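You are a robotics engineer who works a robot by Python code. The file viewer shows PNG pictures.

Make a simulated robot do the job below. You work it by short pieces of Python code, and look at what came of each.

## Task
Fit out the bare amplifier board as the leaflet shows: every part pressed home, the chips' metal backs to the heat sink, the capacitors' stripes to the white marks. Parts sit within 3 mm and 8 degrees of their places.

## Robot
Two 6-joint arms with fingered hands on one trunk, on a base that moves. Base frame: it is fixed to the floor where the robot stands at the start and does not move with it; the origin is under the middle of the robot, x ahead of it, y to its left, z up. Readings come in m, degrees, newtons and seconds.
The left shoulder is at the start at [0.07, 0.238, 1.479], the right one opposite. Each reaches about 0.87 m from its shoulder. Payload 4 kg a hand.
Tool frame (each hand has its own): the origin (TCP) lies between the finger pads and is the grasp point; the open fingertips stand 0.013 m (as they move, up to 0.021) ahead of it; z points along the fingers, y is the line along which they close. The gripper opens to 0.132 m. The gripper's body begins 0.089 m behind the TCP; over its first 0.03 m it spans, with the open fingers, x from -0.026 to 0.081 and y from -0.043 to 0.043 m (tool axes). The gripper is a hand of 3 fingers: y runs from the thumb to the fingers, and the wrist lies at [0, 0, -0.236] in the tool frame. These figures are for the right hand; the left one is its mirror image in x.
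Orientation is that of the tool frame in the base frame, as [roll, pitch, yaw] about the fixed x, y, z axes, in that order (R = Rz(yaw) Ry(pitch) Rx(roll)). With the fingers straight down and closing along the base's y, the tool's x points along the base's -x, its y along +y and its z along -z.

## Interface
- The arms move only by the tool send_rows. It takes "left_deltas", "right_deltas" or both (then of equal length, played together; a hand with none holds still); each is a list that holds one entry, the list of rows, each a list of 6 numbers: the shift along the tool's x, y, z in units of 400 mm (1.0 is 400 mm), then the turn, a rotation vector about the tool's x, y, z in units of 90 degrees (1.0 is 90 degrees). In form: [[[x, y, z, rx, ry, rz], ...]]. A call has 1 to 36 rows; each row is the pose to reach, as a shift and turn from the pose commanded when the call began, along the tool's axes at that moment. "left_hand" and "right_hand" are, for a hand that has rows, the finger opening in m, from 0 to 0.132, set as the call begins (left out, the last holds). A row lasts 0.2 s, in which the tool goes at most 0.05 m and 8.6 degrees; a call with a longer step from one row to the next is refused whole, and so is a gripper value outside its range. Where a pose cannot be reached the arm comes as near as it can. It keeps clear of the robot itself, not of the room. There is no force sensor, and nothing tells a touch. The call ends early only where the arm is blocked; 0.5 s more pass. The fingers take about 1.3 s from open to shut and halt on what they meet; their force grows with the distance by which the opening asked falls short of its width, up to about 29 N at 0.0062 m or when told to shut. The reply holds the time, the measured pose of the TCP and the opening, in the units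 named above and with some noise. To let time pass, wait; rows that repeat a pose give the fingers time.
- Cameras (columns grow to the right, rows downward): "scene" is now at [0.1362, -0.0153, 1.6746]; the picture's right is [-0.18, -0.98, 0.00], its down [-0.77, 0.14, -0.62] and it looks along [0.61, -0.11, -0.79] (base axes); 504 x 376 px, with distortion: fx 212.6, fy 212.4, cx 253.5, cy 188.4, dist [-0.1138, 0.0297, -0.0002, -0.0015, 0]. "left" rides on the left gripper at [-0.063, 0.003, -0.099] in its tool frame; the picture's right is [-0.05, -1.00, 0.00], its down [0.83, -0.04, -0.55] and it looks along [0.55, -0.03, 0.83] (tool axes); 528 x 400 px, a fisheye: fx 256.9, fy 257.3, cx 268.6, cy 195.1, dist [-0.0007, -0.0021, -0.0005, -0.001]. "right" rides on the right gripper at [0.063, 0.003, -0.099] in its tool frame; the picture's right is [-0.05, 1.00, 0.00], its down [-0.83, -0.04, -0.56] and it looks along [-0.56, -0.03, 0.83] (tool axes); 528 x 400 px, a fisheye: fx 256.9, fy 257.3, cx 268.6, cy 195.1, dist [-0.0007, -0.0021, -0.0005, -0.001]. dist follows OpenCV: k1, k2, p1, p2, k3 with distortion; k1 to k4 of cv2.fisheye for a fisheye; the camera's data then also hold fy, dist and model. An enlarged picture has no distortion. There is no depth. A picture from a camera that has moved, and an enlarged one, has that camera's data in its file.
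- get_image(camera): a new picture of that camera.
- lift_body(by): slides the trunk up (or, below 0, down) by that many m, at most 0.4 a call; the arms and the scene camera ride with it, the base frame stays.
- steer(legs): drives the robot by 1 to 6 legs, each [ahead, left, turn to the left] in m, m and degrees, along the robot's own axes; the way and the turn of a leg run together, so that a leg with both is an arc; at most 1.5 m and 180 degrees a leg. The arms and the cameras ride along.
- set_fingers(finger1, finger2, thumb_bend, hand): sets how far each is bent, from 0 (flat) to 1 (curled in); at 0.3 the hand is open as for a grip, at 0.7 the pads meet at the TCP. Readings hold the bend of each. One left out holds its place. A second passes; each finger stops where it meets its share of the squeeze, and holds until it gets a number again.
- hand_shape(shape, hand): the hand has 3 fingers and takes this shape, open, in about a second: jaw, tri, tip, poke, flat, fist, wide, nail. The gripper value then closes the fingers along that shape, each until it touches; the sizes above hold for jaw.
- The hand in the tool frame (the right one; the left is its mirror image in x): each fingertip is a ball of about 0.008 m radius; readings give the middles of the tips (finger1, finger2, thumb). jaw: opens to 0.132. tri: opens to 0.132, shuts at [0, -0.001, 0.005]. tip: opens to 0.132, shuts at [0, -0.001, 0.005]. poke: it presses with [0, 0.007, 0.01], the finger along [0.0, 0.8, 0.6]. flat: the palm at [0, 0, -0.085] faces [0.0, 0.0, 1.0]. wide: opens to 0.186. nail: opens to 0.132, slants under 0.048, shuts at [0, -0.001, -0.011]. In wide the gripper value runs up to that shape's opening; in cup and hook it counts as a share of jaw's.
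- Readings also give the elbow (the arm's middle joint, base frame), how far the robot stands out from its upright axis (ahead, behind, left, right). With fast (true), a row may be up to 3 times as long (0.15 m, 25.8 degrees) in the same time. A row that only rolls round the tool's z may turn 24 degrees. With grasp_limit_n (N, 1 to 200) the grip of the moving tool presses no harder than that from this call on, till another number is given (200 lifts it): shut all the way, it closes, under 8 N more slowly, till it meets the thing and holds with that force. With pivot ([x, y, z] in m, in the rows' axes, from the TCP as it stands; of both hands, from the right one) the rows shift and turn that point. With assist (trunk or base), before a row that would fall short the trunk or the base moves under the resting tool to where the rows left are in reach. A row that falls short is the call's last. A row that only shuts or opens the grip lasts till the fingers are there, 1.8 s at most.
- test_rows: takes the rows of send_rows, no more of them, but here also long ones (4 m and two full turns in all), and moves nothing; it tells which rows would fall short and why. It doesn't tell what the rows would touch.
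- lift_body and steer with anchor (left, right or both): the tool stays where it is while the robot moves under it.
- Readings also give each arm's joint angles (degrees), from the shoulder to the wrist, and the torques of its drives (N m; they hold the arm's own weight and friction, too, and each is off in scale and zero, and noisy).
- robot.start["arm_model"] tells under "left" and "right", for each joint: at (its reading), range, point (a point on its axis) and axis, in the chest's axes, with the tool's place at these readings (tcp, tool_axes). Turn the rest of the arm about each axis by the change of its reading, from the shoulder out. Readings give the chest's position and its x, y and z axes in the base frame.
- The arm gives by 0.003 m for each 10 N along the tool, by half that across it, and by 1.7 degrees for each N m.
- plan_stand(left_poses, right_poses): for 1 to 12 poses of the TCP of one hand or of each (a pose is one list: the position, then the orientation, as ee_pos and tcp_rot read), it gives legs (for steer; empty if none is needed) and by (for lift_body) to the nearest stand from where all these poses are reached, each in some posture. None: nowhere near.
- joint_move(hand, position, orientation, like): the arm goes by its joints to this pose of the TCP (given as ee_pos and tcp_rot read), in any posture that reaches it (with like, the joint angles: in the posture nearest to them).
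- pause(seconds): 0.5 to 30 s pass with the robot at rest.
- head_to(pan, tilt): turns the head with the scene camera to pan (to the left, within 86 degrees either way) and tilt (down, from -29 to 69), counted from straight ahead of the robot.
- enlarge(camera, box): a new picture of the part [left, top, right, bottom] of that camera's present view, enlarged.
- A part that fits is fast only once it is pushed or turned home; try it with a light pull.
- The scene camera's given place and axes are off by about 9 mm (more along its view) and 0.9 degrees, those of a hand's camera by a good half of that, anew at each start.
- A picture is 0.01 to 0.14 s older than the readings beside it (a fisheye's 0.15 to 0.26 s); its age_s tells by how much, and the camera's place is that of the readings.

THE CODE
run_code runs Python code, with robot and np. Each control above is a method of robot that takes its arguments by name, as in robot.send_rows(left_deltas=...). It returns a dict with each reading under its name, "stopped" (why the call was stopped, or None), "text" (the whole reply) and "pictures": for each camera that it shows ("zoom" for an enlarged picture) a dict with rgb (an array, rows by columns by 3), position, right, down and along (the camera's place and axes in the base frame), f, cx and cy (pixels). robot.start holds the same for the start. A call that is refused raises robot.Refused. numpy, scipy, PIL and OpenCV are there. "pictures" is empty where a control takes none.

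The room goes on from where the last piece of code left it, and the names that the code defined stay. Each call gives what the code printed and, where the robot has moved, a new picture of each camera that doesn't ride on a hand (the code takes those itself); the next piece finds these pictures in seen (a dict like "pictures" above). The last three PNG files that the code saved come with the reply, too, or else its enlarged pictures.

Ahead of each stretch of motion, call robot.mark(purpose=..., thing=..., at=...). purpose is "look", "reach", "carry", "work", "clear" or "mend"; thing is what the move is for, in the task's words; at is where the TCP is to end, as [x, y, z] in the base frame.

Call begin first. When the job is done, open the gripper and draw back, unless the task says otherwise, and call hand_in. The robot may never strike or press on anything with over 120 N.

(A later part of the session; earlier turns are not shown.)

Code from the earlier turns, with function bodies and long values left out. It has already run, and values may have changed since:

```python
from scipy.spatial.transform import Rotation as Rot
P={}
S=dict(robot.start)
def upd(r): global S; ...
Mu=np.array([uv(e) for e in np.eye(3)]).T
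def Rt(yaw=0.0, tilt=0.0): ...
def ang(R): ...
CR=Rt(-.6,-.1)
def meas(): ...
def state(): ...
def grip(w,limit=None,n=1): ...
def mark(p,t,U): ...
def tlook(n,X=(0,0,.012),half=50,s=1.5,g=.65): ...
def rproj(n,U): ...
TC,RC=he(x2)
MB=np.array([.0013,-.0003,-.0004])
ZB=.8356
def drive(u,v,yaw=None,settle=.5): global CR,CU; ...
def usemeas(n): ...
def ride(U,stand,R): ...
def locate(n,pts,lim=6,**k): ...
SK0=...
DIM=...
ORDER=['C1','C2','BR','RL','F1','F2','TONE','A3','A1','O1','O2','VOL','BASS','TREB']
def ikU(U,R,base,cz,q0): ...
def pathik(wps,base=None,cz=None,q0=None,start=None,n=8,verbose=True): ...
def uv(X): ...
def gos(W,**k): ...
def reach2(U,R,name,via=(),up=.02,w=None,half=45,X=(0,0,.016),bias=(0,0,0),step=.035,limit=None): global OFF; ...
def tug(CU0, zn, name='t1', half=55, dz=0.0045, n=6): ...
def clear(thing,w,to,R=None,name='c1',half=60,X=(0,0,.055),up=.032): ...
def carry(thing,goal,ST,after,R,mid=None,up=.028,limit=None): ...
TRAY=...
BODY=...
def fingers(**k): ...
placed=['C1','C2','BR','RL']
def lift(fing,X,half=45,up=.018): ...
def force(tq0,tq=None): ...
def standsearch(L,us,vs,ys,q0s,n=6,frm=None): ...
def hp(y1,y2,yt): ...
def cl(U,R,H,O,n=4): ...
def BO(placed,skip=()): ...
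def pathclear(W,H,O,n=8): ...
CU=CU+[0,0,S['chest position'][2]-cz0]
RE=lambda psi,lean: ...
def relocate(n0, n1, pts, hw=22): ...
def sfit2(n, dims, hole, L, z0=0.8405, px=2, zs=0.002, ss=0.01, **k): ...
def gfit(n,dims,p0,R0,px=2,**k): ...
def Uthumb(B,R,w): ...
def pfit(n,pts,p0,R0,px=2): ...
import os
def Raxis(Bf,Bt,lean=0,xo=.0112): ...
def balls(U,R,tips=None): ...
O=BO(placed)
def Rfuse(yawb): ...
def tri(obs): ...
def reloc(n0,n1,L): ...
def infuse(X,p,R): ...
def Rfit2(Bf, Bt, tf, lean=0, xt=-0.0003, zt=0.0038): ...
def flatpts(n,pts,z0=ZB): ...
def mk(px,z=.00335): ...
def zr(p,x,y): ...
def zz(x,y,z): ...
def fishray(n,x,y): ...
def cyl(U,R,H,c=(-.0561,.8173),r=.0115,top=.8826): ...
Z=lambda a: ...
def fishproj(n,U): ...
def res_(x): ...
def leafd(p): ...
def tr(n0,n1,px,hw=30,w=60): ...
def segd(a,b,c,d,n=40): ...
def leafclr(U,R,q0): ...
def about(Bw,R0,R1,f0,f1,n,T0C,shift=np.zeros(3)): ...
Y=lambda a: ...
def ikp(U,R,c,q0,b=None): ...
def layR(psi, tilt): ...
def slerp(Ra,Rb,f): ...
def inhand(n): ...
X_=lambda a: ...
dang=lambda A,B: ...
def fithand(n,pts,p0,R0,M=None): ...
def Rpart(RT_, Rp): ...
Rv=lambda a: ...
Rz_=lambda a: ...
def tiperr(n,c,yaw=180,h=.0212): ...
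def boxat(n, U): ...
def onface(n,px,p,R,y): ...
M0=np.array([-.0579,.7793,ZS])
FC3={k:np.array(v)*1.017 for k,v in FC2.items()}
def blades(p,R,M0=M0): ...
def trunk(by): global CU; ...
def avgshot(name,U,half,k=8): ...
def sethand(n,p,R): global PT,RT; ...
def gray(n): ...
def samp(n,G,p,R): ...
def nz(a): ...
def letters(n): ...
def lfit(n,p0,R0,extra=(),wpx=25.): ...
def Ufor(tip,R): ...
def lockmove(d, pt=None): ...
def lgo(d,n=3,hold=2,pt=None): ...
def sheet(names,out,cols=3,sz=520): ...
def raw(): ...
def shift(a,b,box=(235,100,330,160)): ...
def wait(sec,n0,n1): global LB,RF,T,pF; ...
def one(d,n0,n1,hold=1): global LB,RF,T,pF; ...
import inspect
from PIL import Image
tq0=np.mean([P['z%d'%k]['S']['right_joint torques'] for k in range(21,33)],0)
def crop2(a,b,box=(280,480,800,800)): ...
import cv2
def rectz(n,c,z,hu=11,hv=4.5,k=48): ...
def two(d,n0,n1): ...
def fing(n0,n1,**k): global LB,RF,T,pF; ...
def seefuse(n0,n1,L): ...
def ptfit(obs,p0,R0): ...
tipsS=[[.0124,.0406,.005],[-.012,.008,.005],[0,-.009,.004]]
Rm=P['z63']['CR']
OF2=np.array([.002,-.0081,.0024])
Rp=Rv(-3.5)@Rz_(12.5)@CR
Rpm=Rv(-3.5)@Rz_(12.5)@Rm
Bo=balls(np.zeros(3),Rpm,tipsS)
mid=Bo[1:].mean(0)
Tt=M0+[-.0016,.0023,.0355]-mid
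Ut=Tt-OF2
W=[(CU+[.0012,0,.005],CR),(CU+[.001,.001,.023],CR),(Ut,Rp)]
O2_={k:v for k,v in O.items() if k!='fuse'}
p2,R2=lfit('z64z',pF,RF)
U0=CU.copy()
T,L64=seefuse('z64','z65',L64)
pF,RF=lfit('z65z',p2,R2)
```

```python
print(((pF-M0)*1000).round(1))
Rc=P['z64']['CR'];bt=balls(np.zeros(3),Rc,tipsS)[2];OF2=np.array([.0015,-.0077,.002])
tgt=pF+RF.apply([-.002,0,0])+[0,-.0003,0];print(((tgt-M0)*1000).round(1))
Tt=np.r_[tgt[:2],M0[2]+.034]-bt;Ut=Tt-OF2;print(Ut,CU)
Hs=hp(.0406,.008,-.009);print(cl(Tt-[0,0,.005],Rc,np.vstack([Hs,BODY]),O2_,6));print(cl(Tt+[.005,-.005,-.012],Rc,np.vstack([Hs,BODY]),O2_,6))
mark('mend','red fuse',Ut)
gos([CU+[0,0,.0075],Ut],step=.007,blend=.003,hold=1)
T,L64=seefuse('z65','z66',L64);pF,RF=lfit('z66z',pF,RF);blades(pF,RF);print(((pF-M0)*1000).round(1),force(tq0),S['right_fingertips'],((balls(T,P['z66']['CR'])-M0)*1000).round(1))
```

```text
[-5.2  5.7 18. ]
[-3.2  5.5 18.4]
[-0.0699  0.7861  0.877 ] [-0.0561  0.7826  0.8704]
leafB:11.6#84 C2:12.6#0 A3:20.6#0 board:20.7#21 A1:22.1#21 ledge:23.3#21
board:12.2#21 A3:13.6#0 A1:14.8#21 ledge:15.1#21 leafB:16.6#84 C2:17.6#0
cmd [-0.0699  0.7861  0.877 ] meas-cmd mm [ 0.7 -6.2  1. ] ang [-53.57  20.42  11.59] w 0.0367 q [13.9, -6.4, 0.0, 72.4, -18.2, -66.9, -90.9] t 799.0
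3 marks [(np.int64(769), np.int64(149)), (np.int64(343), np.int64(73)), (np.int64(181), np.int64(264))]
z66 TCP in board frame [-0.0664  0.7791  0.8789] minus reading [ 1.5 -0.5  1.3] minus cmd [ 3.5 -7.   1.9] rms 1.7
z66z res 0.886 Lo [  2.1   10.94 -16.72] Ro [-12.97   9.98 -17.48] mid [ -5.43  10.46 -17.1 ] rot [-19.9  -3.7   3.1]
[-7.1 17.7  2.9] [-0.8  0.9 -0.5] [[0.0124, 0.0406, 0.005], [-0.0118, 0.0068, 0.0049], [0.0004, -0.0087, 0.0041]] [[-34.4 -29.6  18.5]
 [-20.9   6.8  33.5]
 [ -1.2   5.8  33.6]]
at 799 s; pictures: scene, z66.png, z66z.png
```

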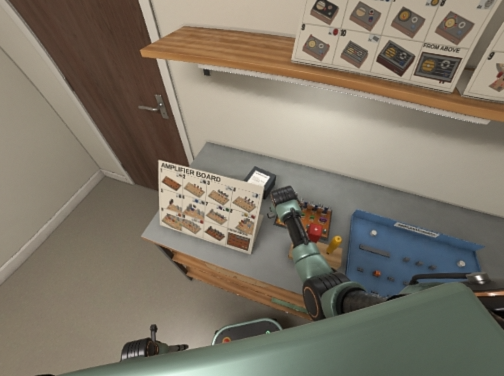

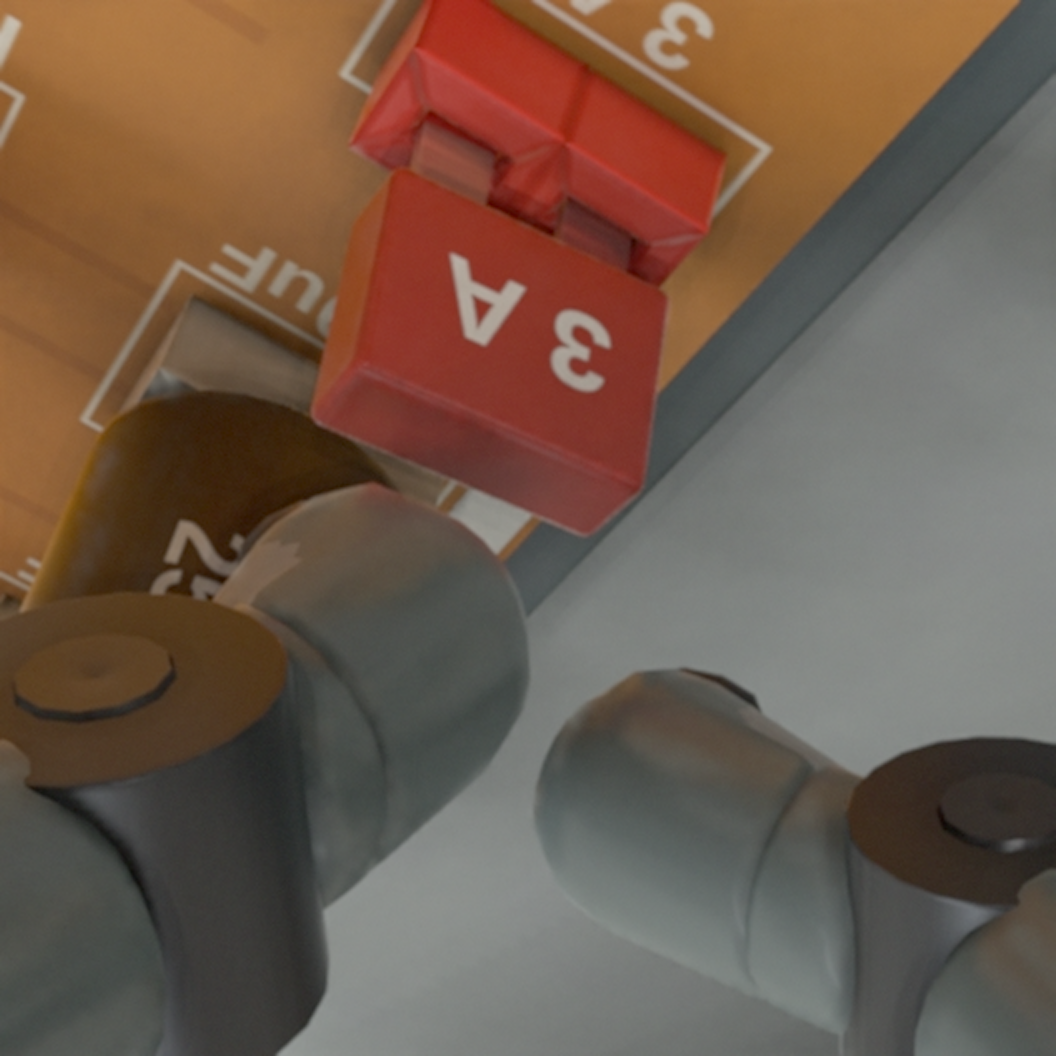

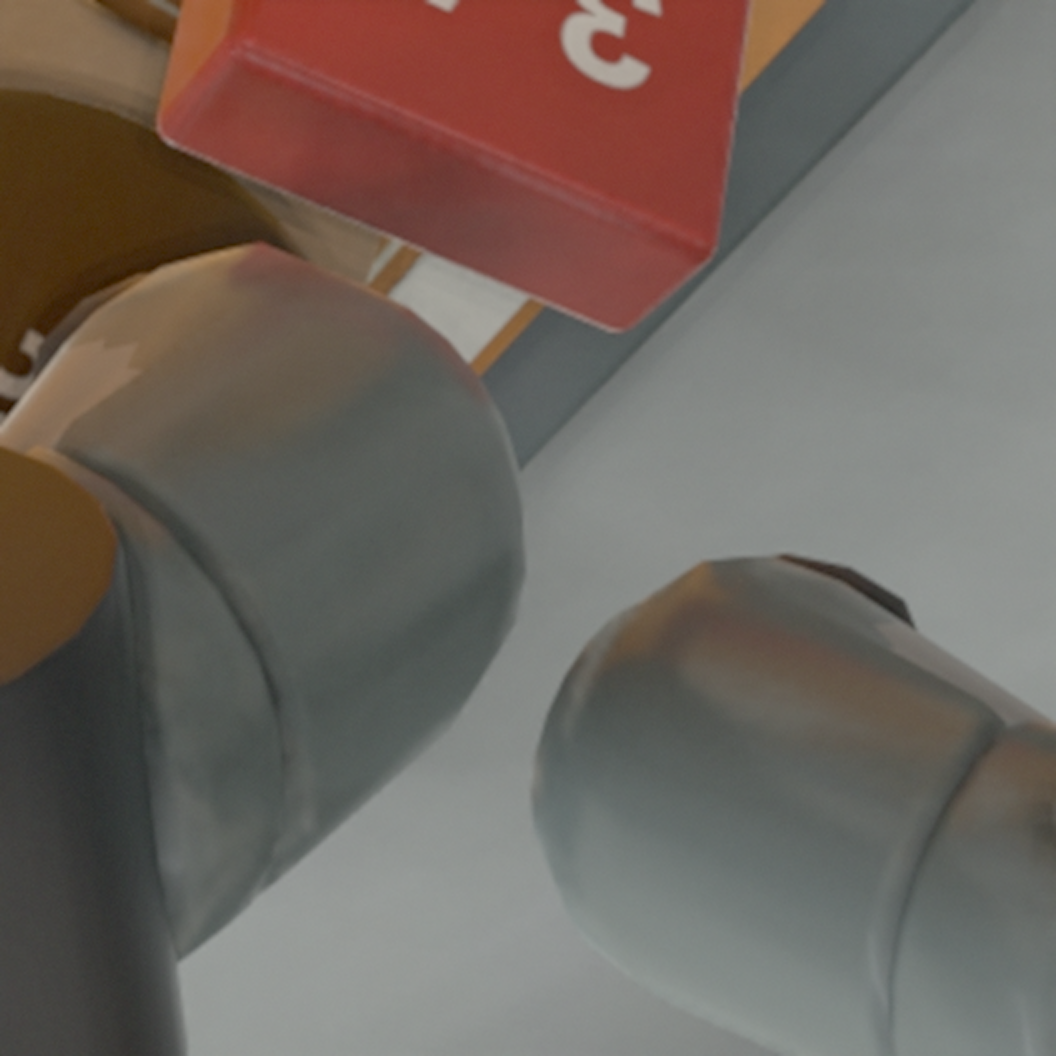

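```python
obs=[('z66','A1',(450,254),1),('z66','A2',(526,289),1),('z66','mb',(397,165),.5),('z66','lb',(668,291),.5),('z66','fb',(354,366),.5),('z66','nb',(644,487),.5),('z66','ff',(308,415),.5),('z66','nf',(586,537),.5)]
p1,R1=ptfit(obs,p2,R2);blades(p1,R1)
pF,RF=lfit('z66',p1,R1);blades(pF,RF);print(((pF-M0)*1000).round(1))
def cmpb(n):
    im=Image.open(n+'.png').convert('RGB');a=np.asarray(im).copy();B=balls(np.zeros(3),P[n]['CR'],P[n]['S']['right_fingertips'])
    for b,r in zip(B,(.0075,.0075,.0087)):
        c=rproj(n,b)[0];d=np.linalg.norm(b-Mu@P[n]['CR']@TC);cv2.circle(a,(int(c[0]),int(c[1])),int(r/d*P[n]['f']*P[n]['s']),(0,255,0),1);cv2.circle(a,(int(c[0]),int(c[1])),3,(0,255,0),1)
    Image.fromarray(a).save('cmp.png')
cmpb('z66')
```

```text
[-2. -1. -0.  0.  2. -1.  1.  1.  2. -1. -1.  1.  1.  2.  0. -1.]
Lo [ 7.38  1.64 -2.04] Ro [-7.57  1.49 -4.23] mid [-0.1   1.56 -3.14] rot [-8.  -8.6 -0. ]
z66 res 0.123 Lo [ 7.52  0.87 -1.43] Ro [-7.44  0.66 -3.57] mid [ 0.04  0.76 -2.5 ] rot [-8.3 -8.4  0.2]
[-3.1  3.8 18.4]
at 799 s; pictures: cmp.png
```

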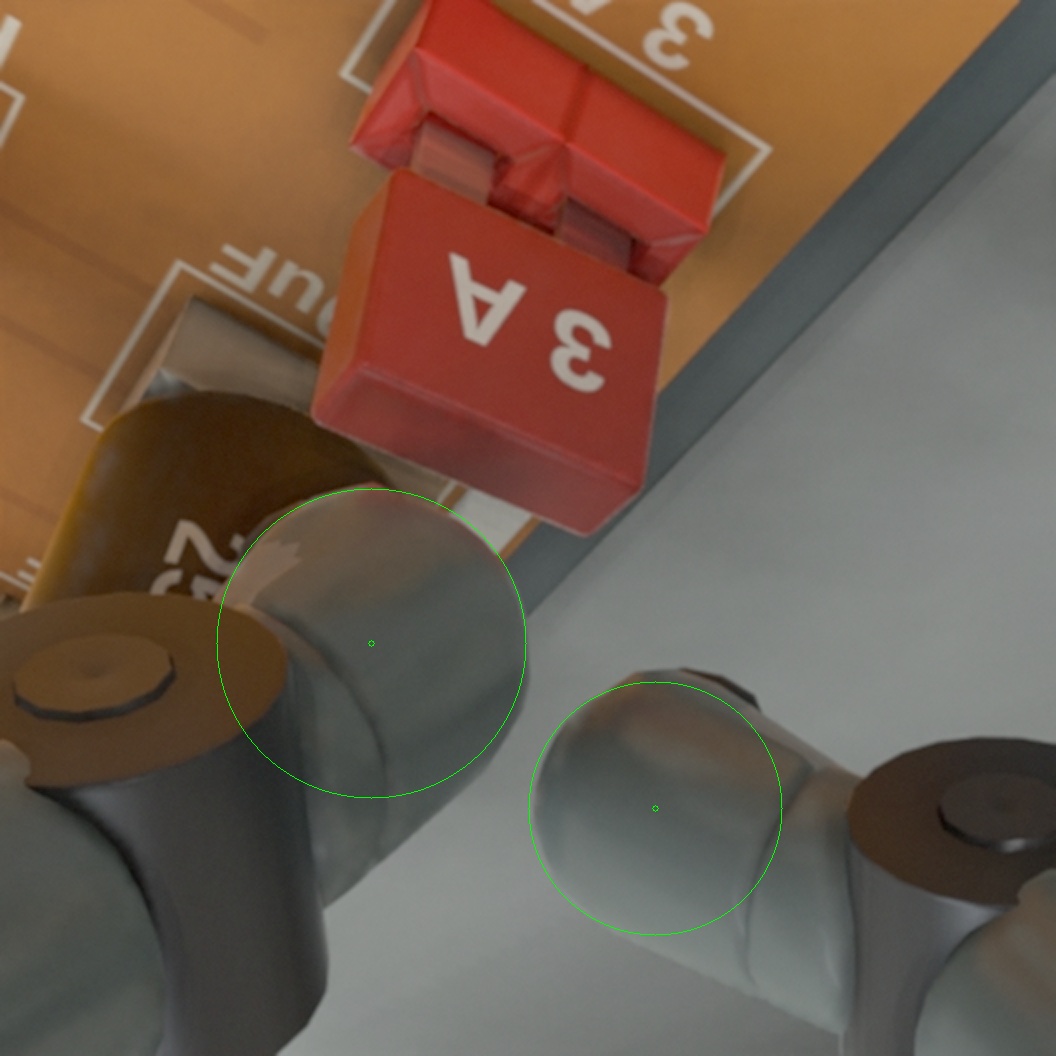

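```python
mark('work','red fuse',CU+[.003,-.007,-.012]);U0=CU.copy()
gos([U0+[0,-.0022,-.003],U0+[0,-.0023,-.0055],U0+[.002,-.005,-.009],U0+[.003,-.0075,-.0145]],n=8,blend=.001,hold=1)
T,L64=seefuse('z66','z67',L64);os.remove('z67z.png');print(force(tq0),S['right_joint torques'],S['right_fingertips'],((balls(T,P['z67']['CR'])-M0)*1000).round(1))
pF,RF=lfit('z67',pF+[.001,-.001,-.002],Rot.from_euler('xy',[4,4],degrees=True)*RF);blades(pF,RF);print(((pF-M0)*1000).round(1))
```

```text
cmd [-0.0669  0.7786  0.8625] meas-cmd mm [-2.8 -6.   7.4] ang [-53.5   20.84  12.01] w 0.0368 q [12.8, -6.7, 0.0, 72.0, -18.8, -65.0, -90.3] t 801.3
3 marks [(np.int64(699), np.int64(311)), (np.int64(273), np.int64(231)), (np.int64(117), np.int64(406))]
z67 TCP in board frame [-0.0655  0.7721  0.8698] minus reading [ 2.8 -0.2  0.3] minus cmd [ 1.4 -6.5  7.3] rms 1.3
[ 3.3 -1.6 -4.5] [4.1, -0.09, 0.27, 3.16, -0.19, -0.92, 0.02] [[0.0124, 0.0406, 0.005], [-0.0118, 0.0068, 0.0049], [0.0001, -0.0089, 0.0022]] [[-33.6 -36.4   9.2]
 [-20.1  -0.1  24.5]
 [ -0.4  -1.6  26.4]]
z67 res 1.11 Lo [ -5.4   35.94 -17.6 ] Ro [-16.24  29.05 -25.57] mid [-10.82  32.49 -21.58] rot [ 37.9 -22.2  39.3]
[-13.3  18.1  -6. ]
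at 801 s; pictures: scene, z67.png
```

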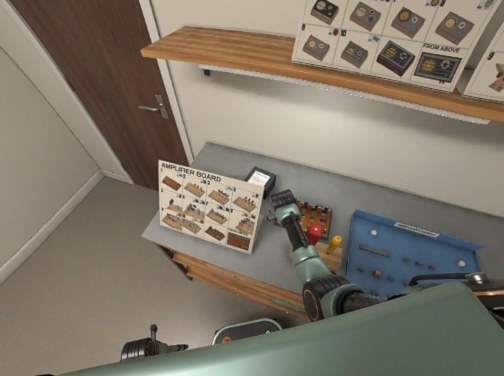

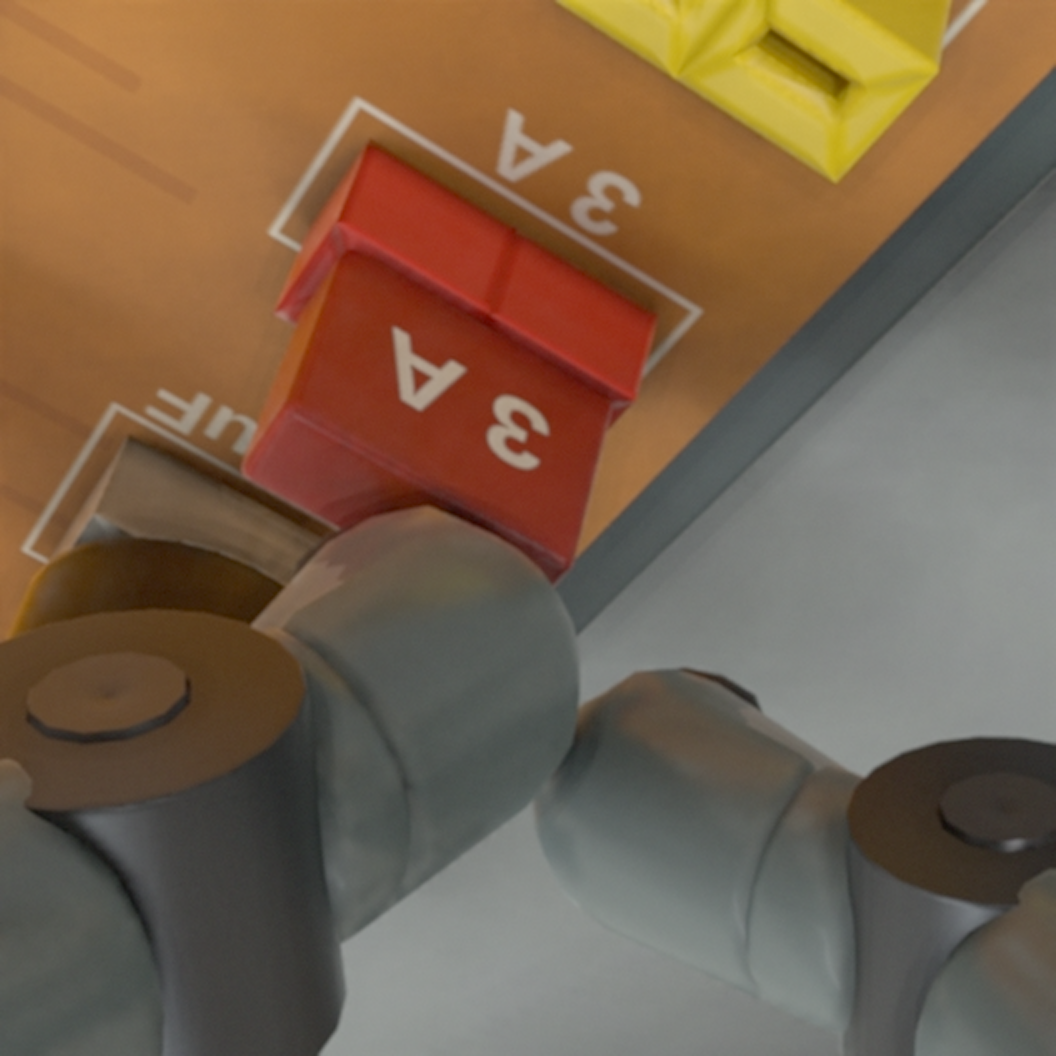

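```python
U1=CU.copy()
gos([U1+[.0016,-.0008,-.0065]],n=3,hold=1)
print(force(tq0),S['right_joint torques'],S['right_fingertips']);tlook('z68',X=(0,0,.016),half=55,s=1.5)
mark('clear','red fuse',U1+[0,0,.022])
gos([U1+[-.001,.001,.006],U1+[.004,-.004,.022]],n=5,hold=1)
tlook('z69',X=(0,0,.035),half=70,s=2);usemeas('z69')
```

```text
cmd [-0.0653  0.7778  0.856 ] meas-cmd mm [-3.  -3.7 13.2] ang [-53.55  21.39  12.15] w 0.0368 q [12.9, -6.6, 0.0, 71.4, -19.1, -64.2, -89.9] t 802.6
[  0.5  -1.8 -12.4] [0.97, -1.65, 0.25, 0.22, 1.04, -1.42, 0.07] [[0.0124, 0.0406, 0.005], [-0.0118, 0.0068, 0.0049], [0.0001, -0.0089, 0.0022]]
cmd [-0.0629  0.7746  0.8845] meas-cmd mm [-0.4 -6.6  0.6] ang [-53.54  20.45  11.63] w 0.0327 q [11.1, -6.9, 0.0, 77.4, -18.3, -69.0, -91.8] t 804.0
at 804 s; pictures: scene, z68.png, z69.png
```

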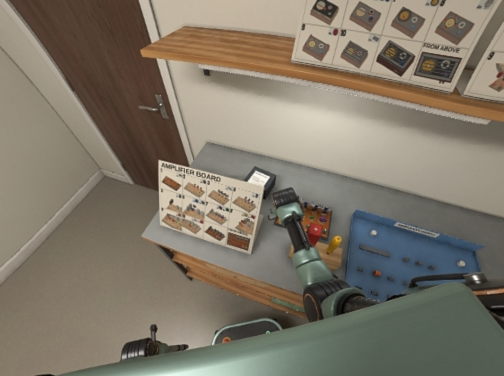

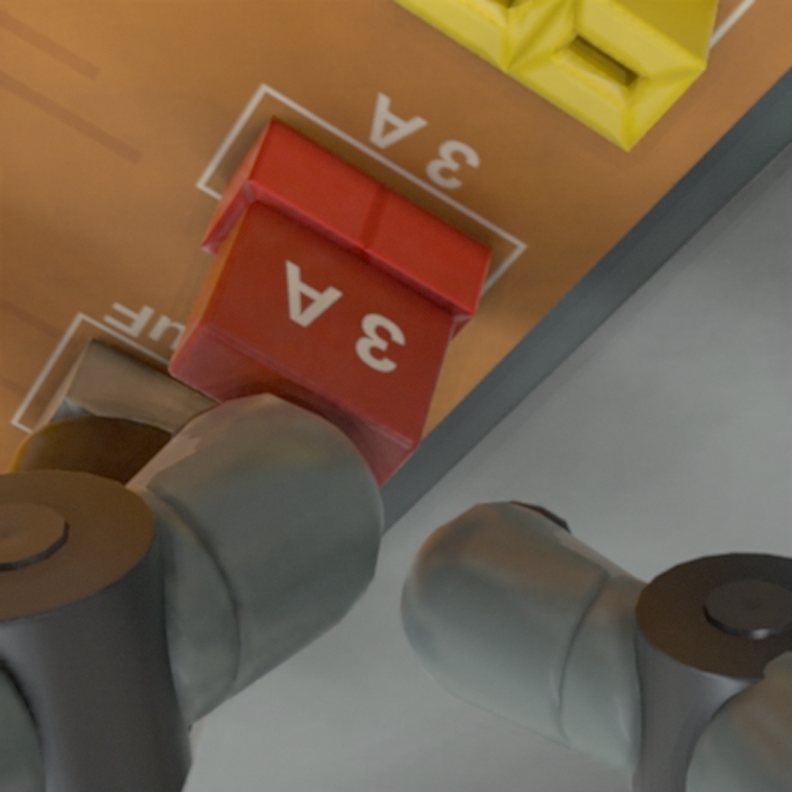

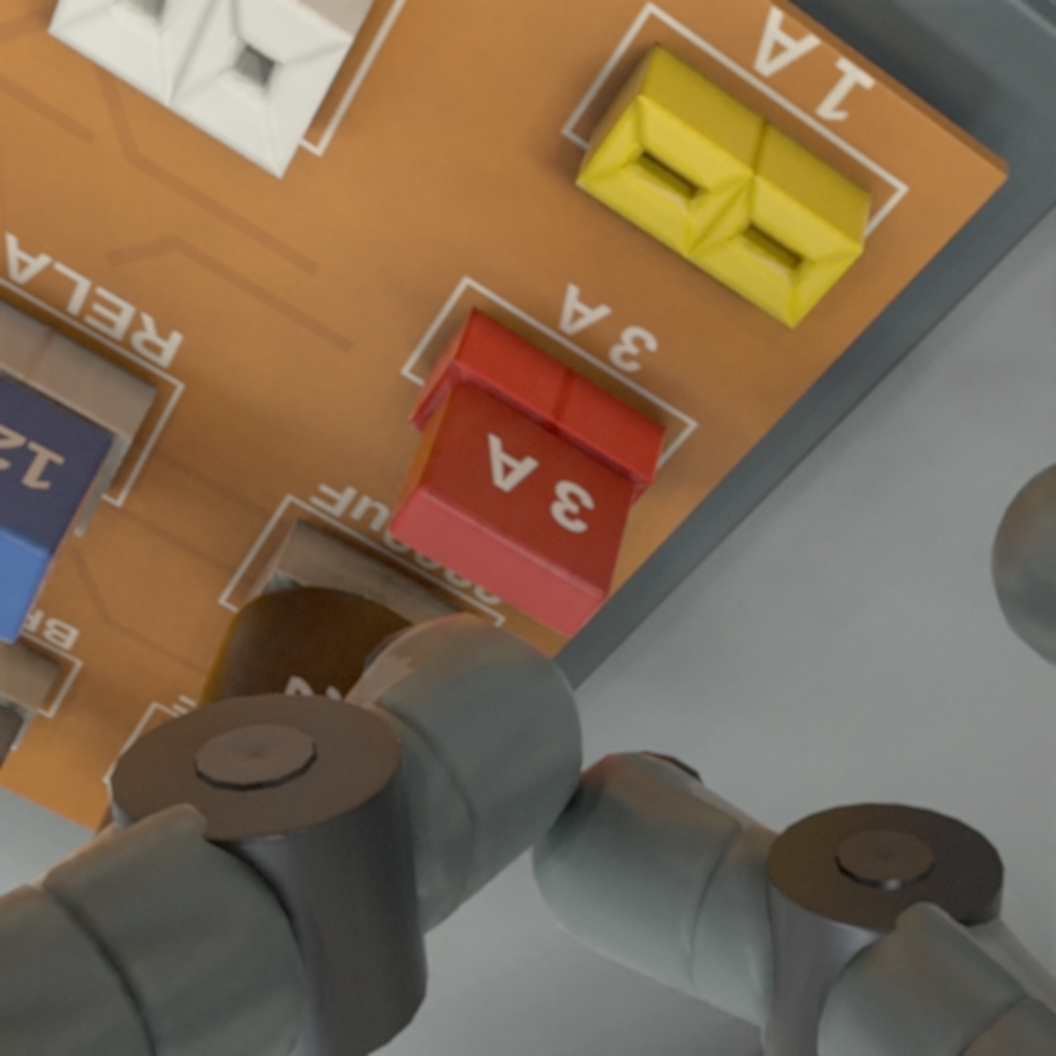

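```python
L69=[((-.0455,.7726,ZB),(467,279)),((-.0703,.7726,ZB),(695,424)),((-.0455,.7851,ZB),(402,373)),((-.0455,.7552,ZB),(564,134)),((-.0701,.7422,ZB),(906,189)),((-.0455,.7422,ZB),(650,4)),((-.0293,.7697,ZB),(319,154)),((-.0429,.8073,ZB),(289,496))]
P['z69']['T']=meas()[0]+MB;T=locate('z69',L69);P['z69']['T']=T
Rup=Rot.from_euler('z',180,degrees=True)
obs=[('z69','A1',(487,434),1),('z69','A2',(538,465),1),('z69','fb',(420,482),.5),('z69','nb',(610,596),.5),('z69','ff',(389,533),.5),('z69','nf',(571,638),.5)]
p1,R1=ptfit(obs,M0+[0,0,.0148],Rup);blades(p1,R1);pF,RF=lfit('z69',p1,R1);blades(pF,RF);print(((pF-M0)*1000).round(1))
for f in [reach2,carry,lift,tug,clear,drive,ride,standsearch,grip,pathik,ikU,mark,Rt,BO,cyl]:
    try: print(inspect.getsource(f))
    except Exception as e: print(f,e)
print(TRAY);print(O['leafA'],O['leafB'],O['red'],O['yel'],O['wood'])
```

```text
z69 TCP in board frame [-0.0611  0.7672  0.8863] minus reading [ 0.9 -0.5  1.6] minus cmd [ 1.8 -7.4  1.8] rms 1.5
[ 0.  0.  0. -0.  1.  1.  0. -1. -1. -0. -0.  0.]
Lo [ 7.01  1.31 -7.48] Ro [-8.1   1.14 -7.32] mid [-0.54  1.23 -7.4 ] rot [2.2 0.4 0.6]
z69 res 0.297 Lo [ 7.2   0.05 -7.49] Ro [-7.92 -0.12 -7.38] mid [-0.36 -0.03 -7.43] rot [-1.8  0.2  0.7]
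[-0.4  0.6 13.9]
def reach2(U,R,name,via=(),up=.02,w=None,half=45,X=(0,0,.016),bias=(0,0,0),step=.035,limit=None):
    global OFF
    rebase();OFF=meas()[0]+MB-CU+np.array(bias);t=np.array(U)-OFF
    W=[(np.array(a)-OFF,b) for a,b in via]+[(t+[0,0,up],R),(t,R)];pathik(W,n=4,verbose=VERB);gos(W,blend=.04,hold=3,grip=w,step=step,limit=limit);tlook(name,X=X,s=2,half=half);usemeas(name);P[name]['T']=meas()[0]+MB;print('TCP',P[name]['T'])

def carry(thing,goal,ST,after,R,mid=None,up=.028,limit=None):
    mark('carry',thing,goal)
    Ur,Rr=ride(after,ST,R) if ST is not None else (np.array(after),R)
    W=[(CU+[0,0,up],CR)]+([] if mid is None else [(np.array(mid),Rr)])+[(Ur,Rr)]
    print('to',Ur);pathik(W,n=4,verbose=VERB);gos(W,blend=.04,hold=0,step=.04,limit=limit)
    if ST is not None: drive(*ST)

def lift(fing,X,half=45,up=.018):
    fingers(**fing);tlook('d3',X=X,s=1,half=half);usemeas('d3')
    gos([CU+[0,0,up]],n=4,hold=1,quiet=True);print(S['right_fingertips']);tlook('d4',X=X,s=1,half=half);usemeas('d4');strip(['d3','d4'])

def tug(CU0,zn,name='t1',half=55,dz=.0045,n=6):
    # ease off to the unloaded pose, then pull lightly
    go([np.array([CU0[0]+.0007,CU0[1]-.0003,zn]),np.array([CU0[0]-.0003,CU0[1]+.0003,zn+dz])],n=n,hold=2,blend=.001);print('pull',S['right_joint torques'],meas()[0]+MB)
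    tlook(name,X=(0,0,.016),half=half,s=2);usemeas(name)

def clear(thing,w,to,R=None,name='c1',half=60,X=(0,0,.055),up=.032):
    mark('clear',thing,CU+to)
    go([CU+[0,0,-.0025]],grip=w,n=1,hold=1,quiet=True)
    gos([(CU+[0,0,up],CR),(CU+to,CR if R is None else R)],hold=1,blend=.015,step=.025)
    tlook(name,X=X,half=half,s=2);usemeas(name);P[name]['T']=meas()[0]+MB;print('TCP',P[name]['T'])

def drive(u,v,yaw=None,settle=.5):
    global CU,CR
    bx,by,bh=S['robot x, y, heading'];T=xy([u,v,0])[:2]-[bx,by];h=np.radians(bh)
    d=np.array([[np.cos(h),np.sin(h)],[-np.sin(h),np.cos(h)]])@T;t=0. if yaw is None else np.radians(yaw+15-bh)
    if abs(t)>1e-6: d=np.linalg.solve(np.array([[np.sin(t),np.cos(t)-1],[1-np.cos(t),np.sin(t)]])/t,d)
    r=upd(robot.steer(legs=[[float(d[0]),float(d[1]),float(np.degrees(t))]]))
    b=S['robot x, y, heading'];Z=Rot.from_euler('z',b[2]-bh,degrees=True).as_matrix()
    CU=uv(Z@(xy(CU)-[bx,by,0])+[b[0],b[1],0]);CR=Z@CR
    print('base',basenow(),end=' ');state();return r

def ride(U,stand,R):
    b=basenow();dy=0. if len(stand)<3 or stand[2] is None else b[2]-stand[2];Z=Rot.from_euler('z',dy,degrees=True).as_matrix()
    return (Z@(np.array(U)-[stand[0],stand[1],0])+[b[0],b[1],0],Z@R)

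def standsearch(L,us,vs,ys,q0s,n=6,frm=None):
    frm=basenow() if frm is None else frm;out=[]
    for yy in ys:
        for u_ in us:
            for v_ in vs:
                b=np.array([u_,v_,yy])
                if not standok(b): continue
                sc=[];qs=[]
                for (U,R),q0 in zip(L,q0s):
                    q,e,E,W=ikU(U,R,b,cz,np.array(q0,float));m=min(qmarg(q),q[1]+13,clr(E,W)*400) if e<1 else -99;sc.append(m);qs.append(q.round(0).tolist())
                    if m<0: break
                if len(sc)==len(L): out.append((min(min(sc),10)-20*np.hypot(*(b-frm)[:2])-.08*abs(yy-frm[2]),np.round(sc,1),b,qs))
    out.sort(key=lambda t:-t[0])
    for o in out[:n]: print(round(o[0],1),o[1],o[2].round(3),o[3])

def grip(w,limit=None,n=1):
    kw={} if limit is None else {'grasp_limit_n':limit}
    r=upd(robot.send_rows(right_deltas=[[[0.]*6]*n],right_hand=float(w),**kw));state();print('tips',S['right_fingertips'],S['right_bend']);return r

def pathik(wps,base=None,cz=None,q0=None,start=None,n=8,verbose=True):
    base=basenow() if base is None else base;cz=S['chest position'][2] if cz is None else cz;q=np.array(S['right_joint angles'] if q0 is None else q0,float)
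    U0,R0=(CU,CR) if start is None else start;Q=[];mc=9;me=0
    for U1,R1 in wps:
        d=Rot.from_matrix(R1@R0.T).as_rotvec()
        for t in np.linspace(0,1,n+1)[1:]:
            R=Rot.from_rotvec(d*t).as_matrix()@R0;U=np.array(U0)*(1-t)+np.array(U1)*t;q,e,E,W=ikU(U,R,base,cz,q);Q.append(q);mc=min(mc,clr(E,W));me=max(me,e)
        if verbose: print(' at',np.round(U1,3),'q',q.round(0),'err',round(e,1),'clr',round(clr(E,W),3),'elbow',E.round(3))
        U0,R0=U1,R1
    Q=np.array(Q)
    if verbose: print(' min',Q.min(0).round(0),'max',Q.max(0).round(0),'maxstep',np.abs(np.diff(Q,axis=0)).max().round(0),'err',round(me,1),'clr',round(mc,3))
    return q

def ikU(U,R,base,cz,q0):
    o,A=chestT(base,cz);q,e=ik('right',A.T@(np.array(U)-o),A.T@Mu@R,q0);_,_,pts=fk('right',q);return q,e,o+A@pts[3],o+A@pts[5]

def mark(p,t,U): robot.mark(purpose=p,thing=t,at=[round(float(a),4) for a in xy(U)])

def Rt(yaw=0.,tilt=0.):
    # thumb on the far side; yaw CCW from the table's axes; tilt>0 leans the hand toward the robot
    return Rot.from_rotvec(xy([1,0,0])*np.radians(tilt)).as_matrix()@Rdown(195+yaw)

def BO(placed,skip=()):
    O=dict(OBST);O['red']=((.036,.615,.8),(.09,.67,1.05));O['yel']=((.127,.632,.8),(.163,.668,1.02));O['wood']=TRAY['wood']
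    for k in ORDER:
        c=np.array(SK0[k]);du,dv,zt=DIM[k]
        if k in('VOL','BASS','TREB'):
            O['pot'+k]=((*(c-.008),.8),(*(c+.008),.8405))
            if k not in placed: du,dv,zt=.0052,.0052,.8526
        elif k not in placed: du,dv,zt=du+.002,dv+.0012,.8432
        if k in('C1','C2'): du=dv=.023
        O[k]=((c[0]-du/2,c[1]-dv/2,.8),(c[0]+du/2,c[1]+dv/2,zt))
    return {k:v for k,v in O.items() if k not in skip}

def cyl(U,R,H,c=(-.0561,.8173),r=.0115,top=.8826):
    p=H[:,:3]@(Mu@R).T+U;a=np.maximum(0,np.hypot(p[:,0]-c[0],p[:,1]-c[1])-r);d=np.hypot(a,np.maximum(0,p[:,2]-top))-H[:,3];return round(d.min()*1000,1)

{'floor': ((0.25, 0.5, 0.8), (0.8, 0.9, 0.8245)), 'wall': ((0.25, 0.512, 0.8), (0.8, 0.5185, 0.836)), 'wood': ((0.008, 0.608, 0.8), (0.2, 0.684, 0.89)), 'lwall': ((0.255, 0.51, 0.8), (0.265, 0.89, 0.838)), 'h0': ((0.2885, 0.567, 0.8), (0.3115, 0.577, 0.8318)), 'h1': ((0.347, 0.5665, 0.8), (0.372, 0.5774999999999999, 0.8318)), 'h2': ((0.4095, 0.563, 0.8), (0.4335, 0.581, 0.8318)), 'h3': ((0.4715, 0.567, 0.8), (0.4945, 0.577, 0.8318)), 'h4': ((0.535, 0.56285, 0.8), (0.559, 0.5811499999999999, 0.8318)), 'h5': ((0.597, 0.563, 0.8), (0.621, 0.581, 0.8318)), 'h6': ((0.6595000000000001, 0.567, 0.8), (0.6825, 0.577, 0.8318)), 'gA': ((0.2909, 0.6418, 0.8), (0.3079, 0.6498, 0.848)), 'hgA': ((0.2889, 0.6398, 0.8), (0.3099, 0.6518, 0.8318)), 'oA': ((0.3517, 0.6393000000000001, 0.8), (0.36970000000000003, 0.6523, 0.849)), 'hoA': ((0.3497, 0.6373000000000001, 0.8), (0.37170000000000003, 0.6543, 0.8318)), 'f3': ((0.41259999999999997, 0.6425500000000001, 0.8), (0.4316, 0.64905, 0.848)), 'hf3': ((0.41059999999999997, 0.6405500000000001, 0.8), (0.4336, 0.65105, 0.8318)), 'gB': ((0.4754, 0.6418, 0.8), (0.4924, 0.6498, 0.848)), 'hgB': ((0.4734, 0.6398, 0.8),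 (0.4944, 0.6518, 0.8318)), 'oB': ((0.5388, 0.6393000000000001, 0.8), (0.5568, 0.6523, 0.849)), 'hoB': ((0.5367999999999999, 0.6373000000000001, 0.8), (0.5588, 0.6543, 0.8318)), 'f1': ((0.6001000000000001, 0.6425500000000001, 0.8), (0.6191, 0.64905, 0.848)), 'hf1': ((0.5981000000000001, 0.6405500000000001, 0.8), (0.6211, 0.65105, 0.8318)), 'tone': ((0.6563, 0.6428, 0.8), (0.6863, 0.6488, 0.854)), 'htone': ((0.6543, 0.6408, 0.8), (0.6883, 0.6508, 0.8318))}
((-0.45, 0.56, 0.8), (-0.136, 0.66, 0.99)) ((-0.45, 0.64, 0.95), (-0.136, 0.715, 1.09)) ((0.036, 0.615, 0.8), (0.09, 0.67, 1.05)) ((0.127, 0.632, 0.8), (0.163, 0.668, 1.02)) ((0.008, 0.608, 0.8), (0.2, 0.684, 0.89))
at 804 s; pictures: none, as the robot has not moved
```

```python
placed.append('A3');print(ORDER,DIM,SK0)
for n,p in P.items():
    if 'S' in p and 'CR' in p and not n.startswith('z') and p['S']['clock']>380 and p['S']['clock']<690:
        s=p['S'];b=s['robot x, y, heading'];print(n,s['clock'],np.round(p.get('T',p['CU']),4),ang(p['CR']).round(0),[round(t[1]*1000,1) for t in s['right_fingertips']],s['right_bend'],np.round(s['right_joint angles']).astype(int).tolist(),uv([b[0],b[1],0])[:2].round(3),round(b[2]-15,1))
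```

```text
5.  0.] [7.8, 8.1, -9.9] [0.7, 0.7, 0.68] [-40, 63, 0, 89, 61, -45, -154] [0.261 0.184] 24.4
o4 573.0 [0.1189 0.8035 0.8765] [ 0.  2. -0.] [7.8, 8.1, -10.2] [0.7, 0.7, 0.68] [33, -2, 0, 47, -3, -78, -153] [0.173 0.183] 26.0
o5 574.3 [0.1155 0.803  0.8694] [ 1.  2. -0.] [7.8, 8.1, -10.2] [0.7, 0.7, 0.68] [34, -2, 0, 44, -3, -77, -152] [0.173 0.183] 26.0
o6 576.4 [0.115  0.8036 0.8619] [1. 2. 0.] [8.0, 8.1, -10.2] [0.7, 0.7, 0.68] [35, -2, 0, 41, -3, -74, -152] [0.173 0.183] 26.0
o7 578.3 [0.1147 0.8047 0.8694] [ 0.  2. -0.] [8.1, 8.1, -10.2] [0.7, 0.7, 0.68] [34, -2, 0, 43, -3, -76, -152] [0.173 0.183] 26.0
o8 581.8 [0.1148 0.8061 0.8613] [0. 2. 0.] [8.5, 8.2, -10.2] [0.7, 0.71, 0.68] [35, -2, 0, 39, -3, -73, -152] [0.173 0.183] 26.0
o9 584.0 [0.1133 0.805  0.8625] [ 0.  1. -0.] [7.4, 8.4, -10.2] [0.7, 0.7, 0.68] [35, -2, 0, 41, -3, -75, -152] [0.173 0.183] 26.0
o10 585.4 [0.1142 0.8056 0.8653] [ 0.  1. -0.] [7.4, 8.4, -10.2] [0.7, 0.7, 0.68] [34, -2, 0, 43, -3, -76, -152] [0.173 0.183] 26.0
q1 596.3 [0.4237 0.6371 0.8677] [-70.  -2.  -2.] [21.3, 20.9, -21.9] [0.62, 0.62, 0.62] [-41, 63, 0, 88, 66, -51, -83] [0.052 0.171] 29.9
q2 597.8 [0.4238 0.6428 0.8474] [-70.  -2.  -2.] [21.3, 20.9, -21.9] [0.62, 0.62, 0.62] [-34, 56, 0, 83, 62, -55, -88] [0.052 0.171] 29.9
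q3 600.9 [0.4252 0.6415 0.86  ] [-70.  -2.  -2.] [21.3, 13.9, -16.0] [0.62, 0.66, 0.66] [-38, 61, 0, 86, 65, -53, -85] [0.052 0.171] 29.9
q4 605.6 [-0.0542  0.7708  0.8717] [-67.  -4.  -0.] [21.3, 13.9, -16.0] [0.62, 0.66, 0.66] [34, -2, 0, 43, 2, -79, -83] [0.052 0.171] 29.9
q5 607.1 [-0.0562  0.7726  0.8646] [-67.  -4.  -0.] [21.3, 13.9, -16.0] [0.62, 0.66, 0.66] [36, -2, 0, 39, 2, -77, -83] [0.052 0.171] 29.9
q6 609.6 [-0.0553  0.7703  0.8529] [-67.  -4.   0.] [21.8, 13.3, -16.0] [0.62, 0.67, 0.66] [37, -1, 0, 35, 3, -74, -83] [0.052 0.171] 29.9
q7 609.6 [-0.0552  0.7729  0.8451] [-67.  -4.  -0.] [21.8, 13.3, -16.0] [0.62, 0.67, 0.66] [37, -1, 0, 35, 3, -74, -83] [0.052 0.171] 29.9
q8 611.0 [-0.0549  0.7727  0.8533] [-67.  -4.  -0.] [22.6, 11.9, -15.8] [0.61, 0.67, 0.67] [38, -1, 0, 33, 3, -73, -83] [0.052 0.171] 29.9
q9 611.0 [-0.0549  0.7727  0.8533] [-67.  -4.  -0.] [22.6, 11.9, -15.8] [0.61, 0.67, 0.67] [38, -1, 0, 33, 3, -73, -83] [0.052 0.171] 29.9
q10 612.7 [-0.0548  0.7753  0.8589] [-67.  -4.  -0.] [21.7, 11.1, -15.5] [0.62, 0.68, 0.66] [37, -1, 0, 37, 2, -76, -83] [0.052 0.171] 29.9
q11 612.7 [-0.0539  0.7738  0.8603] [-67.  -4.  -0.] [21.7, 11.1, -15.5] [0.62, 0.68, 0.66] [37, -1, 0, 37, 2, -76, -83] [0.052 0.171] 29.9
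q12 613.5 [-0.054   0.7739  0.8601] [-67.  -4.  -0.] [21.7, 12.7, -16.5] [0.62, 0.67, 0.66] [37, -1, 0, 37, 2, -76, -83] [0.052 0.171] 29.9
q13 615.4 [-0.0627  0.7523  0.8729] [-70.  -2.  -1.] [21.7, 22.4, -23.0] [0.61, 0.62, 0.62] [31, -4, 0, 49, -2, -82, -77] [0.052 0.171] 29.9
q14 618.9 [-0.0608  0.7541  0.8523] [-70.  -1.  -1.] [21.7, 22.4, -25.2] [0.61, 0.62, 0.61] [34, -4, 0, 41, -3, -76, -77] [0.052 0.171] 29.9
q15 620.4 [-0.0623  0.7508  0.8596] [-70.  -2.  -1.] [21.7, 22.4, -21.4] [0.61, 0.62, 0.61] [31, -4, 0, 46, -3, -79, -77] [0.052 0.171] 29.9
q16 620.4 [-0.0623  0.7508  0.8596] [-70.  -2.  -1.] [21.7, 22.4, -21.4] [0.61, 0.62, 0.61] [31, -4, 0, 46, -3, -79, -77] [0.052 0.171] 29.9
w1 620.4 [-0.0623  0.7508  0.8596] [-70.  -2.  -1.] [21.7, 22.4, -21.4] [0.61, 0.62, 0.61] [31, -4, 0, 46, -3, -79, -77] [0.052 0.171] 29.9
r3b 626.5 [-0.0529  0.7702  0.8536] [-31.   4.  -3.] [49.1, 15.6, -16.0] [0.45, 0.65, 0.65] [33, -5, 0, 42, -10, -74, -114] [0.052 0.171] 29.9
r4b 629.3 [-0.0565  0.7654  0.8482] [-45.  -1.   1.] [49.1, 15.6, -27.5] [0.45, 0.65, 0.58] [31, -2, 0, 45, 0, -76, -104] [0.052 0.171] 29.9
r6 632.0 [-0.0504  0.7625  0.8507] [-57.   2.  -2.] [49.1, 15.6, -22.6] [0.45, 0.65, 0.61] [32, -4, 0, 42, -6, -76, -90] [0.052 0.171] 29.9
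r7 632.5 [-0.0503  0.7625  0.8502] [-57.   2.  -2.] [49.1, 15.6, -22.6] [0.45, 0.65, 0.62] [32, -4, 0, 42, -6, -76, -90] [0.052 0.171] 29.9
w2 632.5 [-0.0503  0.7625  0.8502] [-56.   1.  -2.] [49.1, 15.6, -22.6] [0.45, 0.65, 0.62] [32, -4, 0, 42, -6, -76, -90] [0.052 0.171] 29.9
r8 635.5 [-0.0412  0.7605  0.8528] [-57.   2.  -2.] [49.1, 18.0, -30.9] [0.45, 0.64, 0.57] [30, -3, 0, 47, -5, -78, -90] [0.052 0.171] 29.9
r9 637.2 [-0.0341  0.7639  0.8527] [-57.   2.  -2.] [49.1, 18.9, -30.9] [0.45, 0.63, 0.57] [30, -2, 0, 47, -4, -78, -91] [0.052 0.171] 29.9
s1 641.2 [-0.0433  0.767   0.8592] [-20.  -2.   3.] [17.6, 29.2, -20.0] [0.64, 0.56, 0.63] [30, -1, 0, 48, 3, -78, -130] [0.052 0.171] 29.9
s2 643.1 [-0.044   0.7668  0.8568] [-20.  -2.   3.] [17.6, 43.5, -20.0] [0.64, 0.48, 0.63] [30, -1, 0, 47, 3, -77, -130] [0.052 0.171] 29.9
s3 644.4 [-0.0425  0.7681  0.8508] [-20.  -1.   3.] [17.6, 51.5, -19.6] [0.64, 0.43, 0.63] [30, -1, 0, 47, 2, -75, -130] [0.052 0.171] 29.9
s4 645.3 [-0.043   0.7678  0.8507] [-20.  -1.   3.] [17.6, 51.5, -19.6] [0.64, 0.43, 0.63] [30, -1, 0, 46, 2, -75, -130] [0.052 0.171] 29.9
s5 646.2 [-0.0431  0.7675  0.851 ] [-20.  -1.   3.] [17.6, 51.5, -20.5] [0.64, 0.43, 0.63] [29, -1, 0, 48, 2, -75, -130] [0.052 0.171] 29.9
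s6 647.1 [-0.0433  0.7667  0.8515] [-20.  -2.   3.] [17.6, 51.5, -20.5] [0.64, 0.43, 0.63] [31, -1, 0, 45, 3, -76, -130] [0.052 0.171] 29.9
s7 648.9 [-0.0425  0.7665  0.8518] [-20.  -2.   3.] [14.1, 51.5, -16.8] [0.66, 0.43, 0.66] [31, -1, 0, 45, 3, -76, -130] [0.052 0.171] 29.9
s8 650.5 [-0.0413  0.7672  0.8645] [-20.  -2.   3.] [14.6, 51.5, -15.4] [0.66, 0.43, 0.66] [30, 0, 0, 49, 3, -79, -130] [0.052 0.171] 29.9
s9 653.2 [-0.0429  0.7643  0.8525] [-20.  -2.   3.] [19.7, 51.5, -19.6] [0.63, 0.43, 0.64] [30, -1, 0, 46, 3, -76, -130] [0.052 0.171] 29.9
s10 654.5 [-0.0427  0.7651  0.8508] [-20.  -2.   3.] [19.7, 51.5, -20.8] [0.63, 0.43, 0.62] [31, -1, 0, 45, 3, -76, -130] [0.052 0.171] 29.9
s11 656.6 [-0.0424  0.7658  0.8524] [-20.  -2.   3.] [10.3, 51.5, -19.2] [0.68, 0.43, 0.65] [31, -1, 0, 46, 3, -76, -130] [0.052 0.171] 29.9
s12 658.7 [-0.0422  0.7663  0.8574] [-20.  -3.   3.] [11.6, 51.5, -18.2] [0.68, 0.43, 0.66] [30, -1, 0, 47, 3, -77, -130] [0.052 0.171] 29.9
s12b 658.7 [-0.0468  0.7687  0.8524] [-20.  -3.   3.] [11.6, 51.5, -18.2] [0.68, 0.43, 0.66] [30, -1, 0, 47, 3, -77, -130] [0.052 0.171] 29.9
w3 658.7 [-0.0422  0.7663  0.8574] [-20.  -3.   3.] [11.6, 51.5, -18.2] [0.68, 0.43, 0.66] [30, -1, 0, 47, 3, -77, -130] [0.052 0.171] 29.9
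t2 664.6 [-0.0523  0.7657  0.8596] [-90.  -9.   9.] [39.4, 20.4, -20.4] [0.5, 0.63, 0.64] [25, 1, 0, 55, 12, -74, -63] [0.052 0.171] 29.9
t3 667.1 [-0.0774  0.7638  0.8588] [-90.  -9.   9.] [40.6, 20.4, -21.5] [0.5, 0.63, 0.62] [28, -1, 0, 50, 10, -72, -62] [0.052 0.171] 29.9
t4 669.1 [-0.0839  0.7649  0.8601] [-90.  -9.   9.] [40.6, 20.4, -20.0] [0.5, 0.63, 0.64] [29, -2, 0, 49, 9, -72, -62] [0.052 0.171] 29.9
t5 670.4 [-0.0855  0.7654  0.8598] [-90.  -9.   9.] [40.6, 20.4, -21.7] [0.5, 0.63, 0.63] [30, -2, 0, 48, 9, -72, -61] [0.052 0.171] 29.9
u1 674.0 [-0.0855  0.7644  0.8612] [-159.  -19.    5.] [40.6, 20.4, -20.3] [0.5, 0.63, 0.63] [27, -2, 0, 52, 10, -71, 8] [0.052 0.171] 29.9
u2 675.4 [-0.0855  0.7647  0.8505] [-159.  -19.    5.] [40.6, 20.4, -20.7] [0.5, 0.63, 0.63] [28, -1, 0, 49, 11, -69, 8] [0.052 0.171] 29.9
u3 676.7 [-0.086   0.7649  0.85  ] [-159.  -19.    5.] [40.6, 20.4, -20.7] [0.5, 0.63, 0.62] [28, -1, 0, 48, 11, -69, 7] [0.052 0.171] 29.9
u4 678.9 [-0.0847  0.7646  0.8495] [-158.  -19.    5.] [40.6, 12.0, -18.2] [0.5, 0.68, 0.63] [28, -1, 0, 49, 11, -69, 6] [0.052 0.171] 29.9
u5 681.3 [-0.0851  0.7644  0.8615] [-158.  -19.    5.] [40.6, 11.5, -16.9] [0.5, 0.68, 0.65] [27, -1, 0, 52, 11, -72, 7] [0.052 0.171] 29.9
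v1 684.3 [-0.0712  0.7394  0.8585] [-158.  -19.    5.] [40.6, 19.2, -21.2] [0.5, 0.63, 0.63] [21, -1, 0, 61, 11, -74, 7] [0.052 0.171] 29.9
v2 686.6 [-0.0753  0.7405  0.8577] [-158.  -19.    5.] [40.6, 19.6, -21.2] [0.5, 0.63, 0.63] [21, -2, 0, 60, 10, -73, 7] [0.052 0.171] 29.9
v3 687.8 [-0.0767  0.7411  0.8577] [-160.  -19.    6.] [40.6, 19.6, -21.2] [0.5, 0.63, 0.63] [21, -2, 0, 60, 9, -73, 10] [0.052 0.171] 29.9
at 804 s; pictures: none, as the robot has not moved
```

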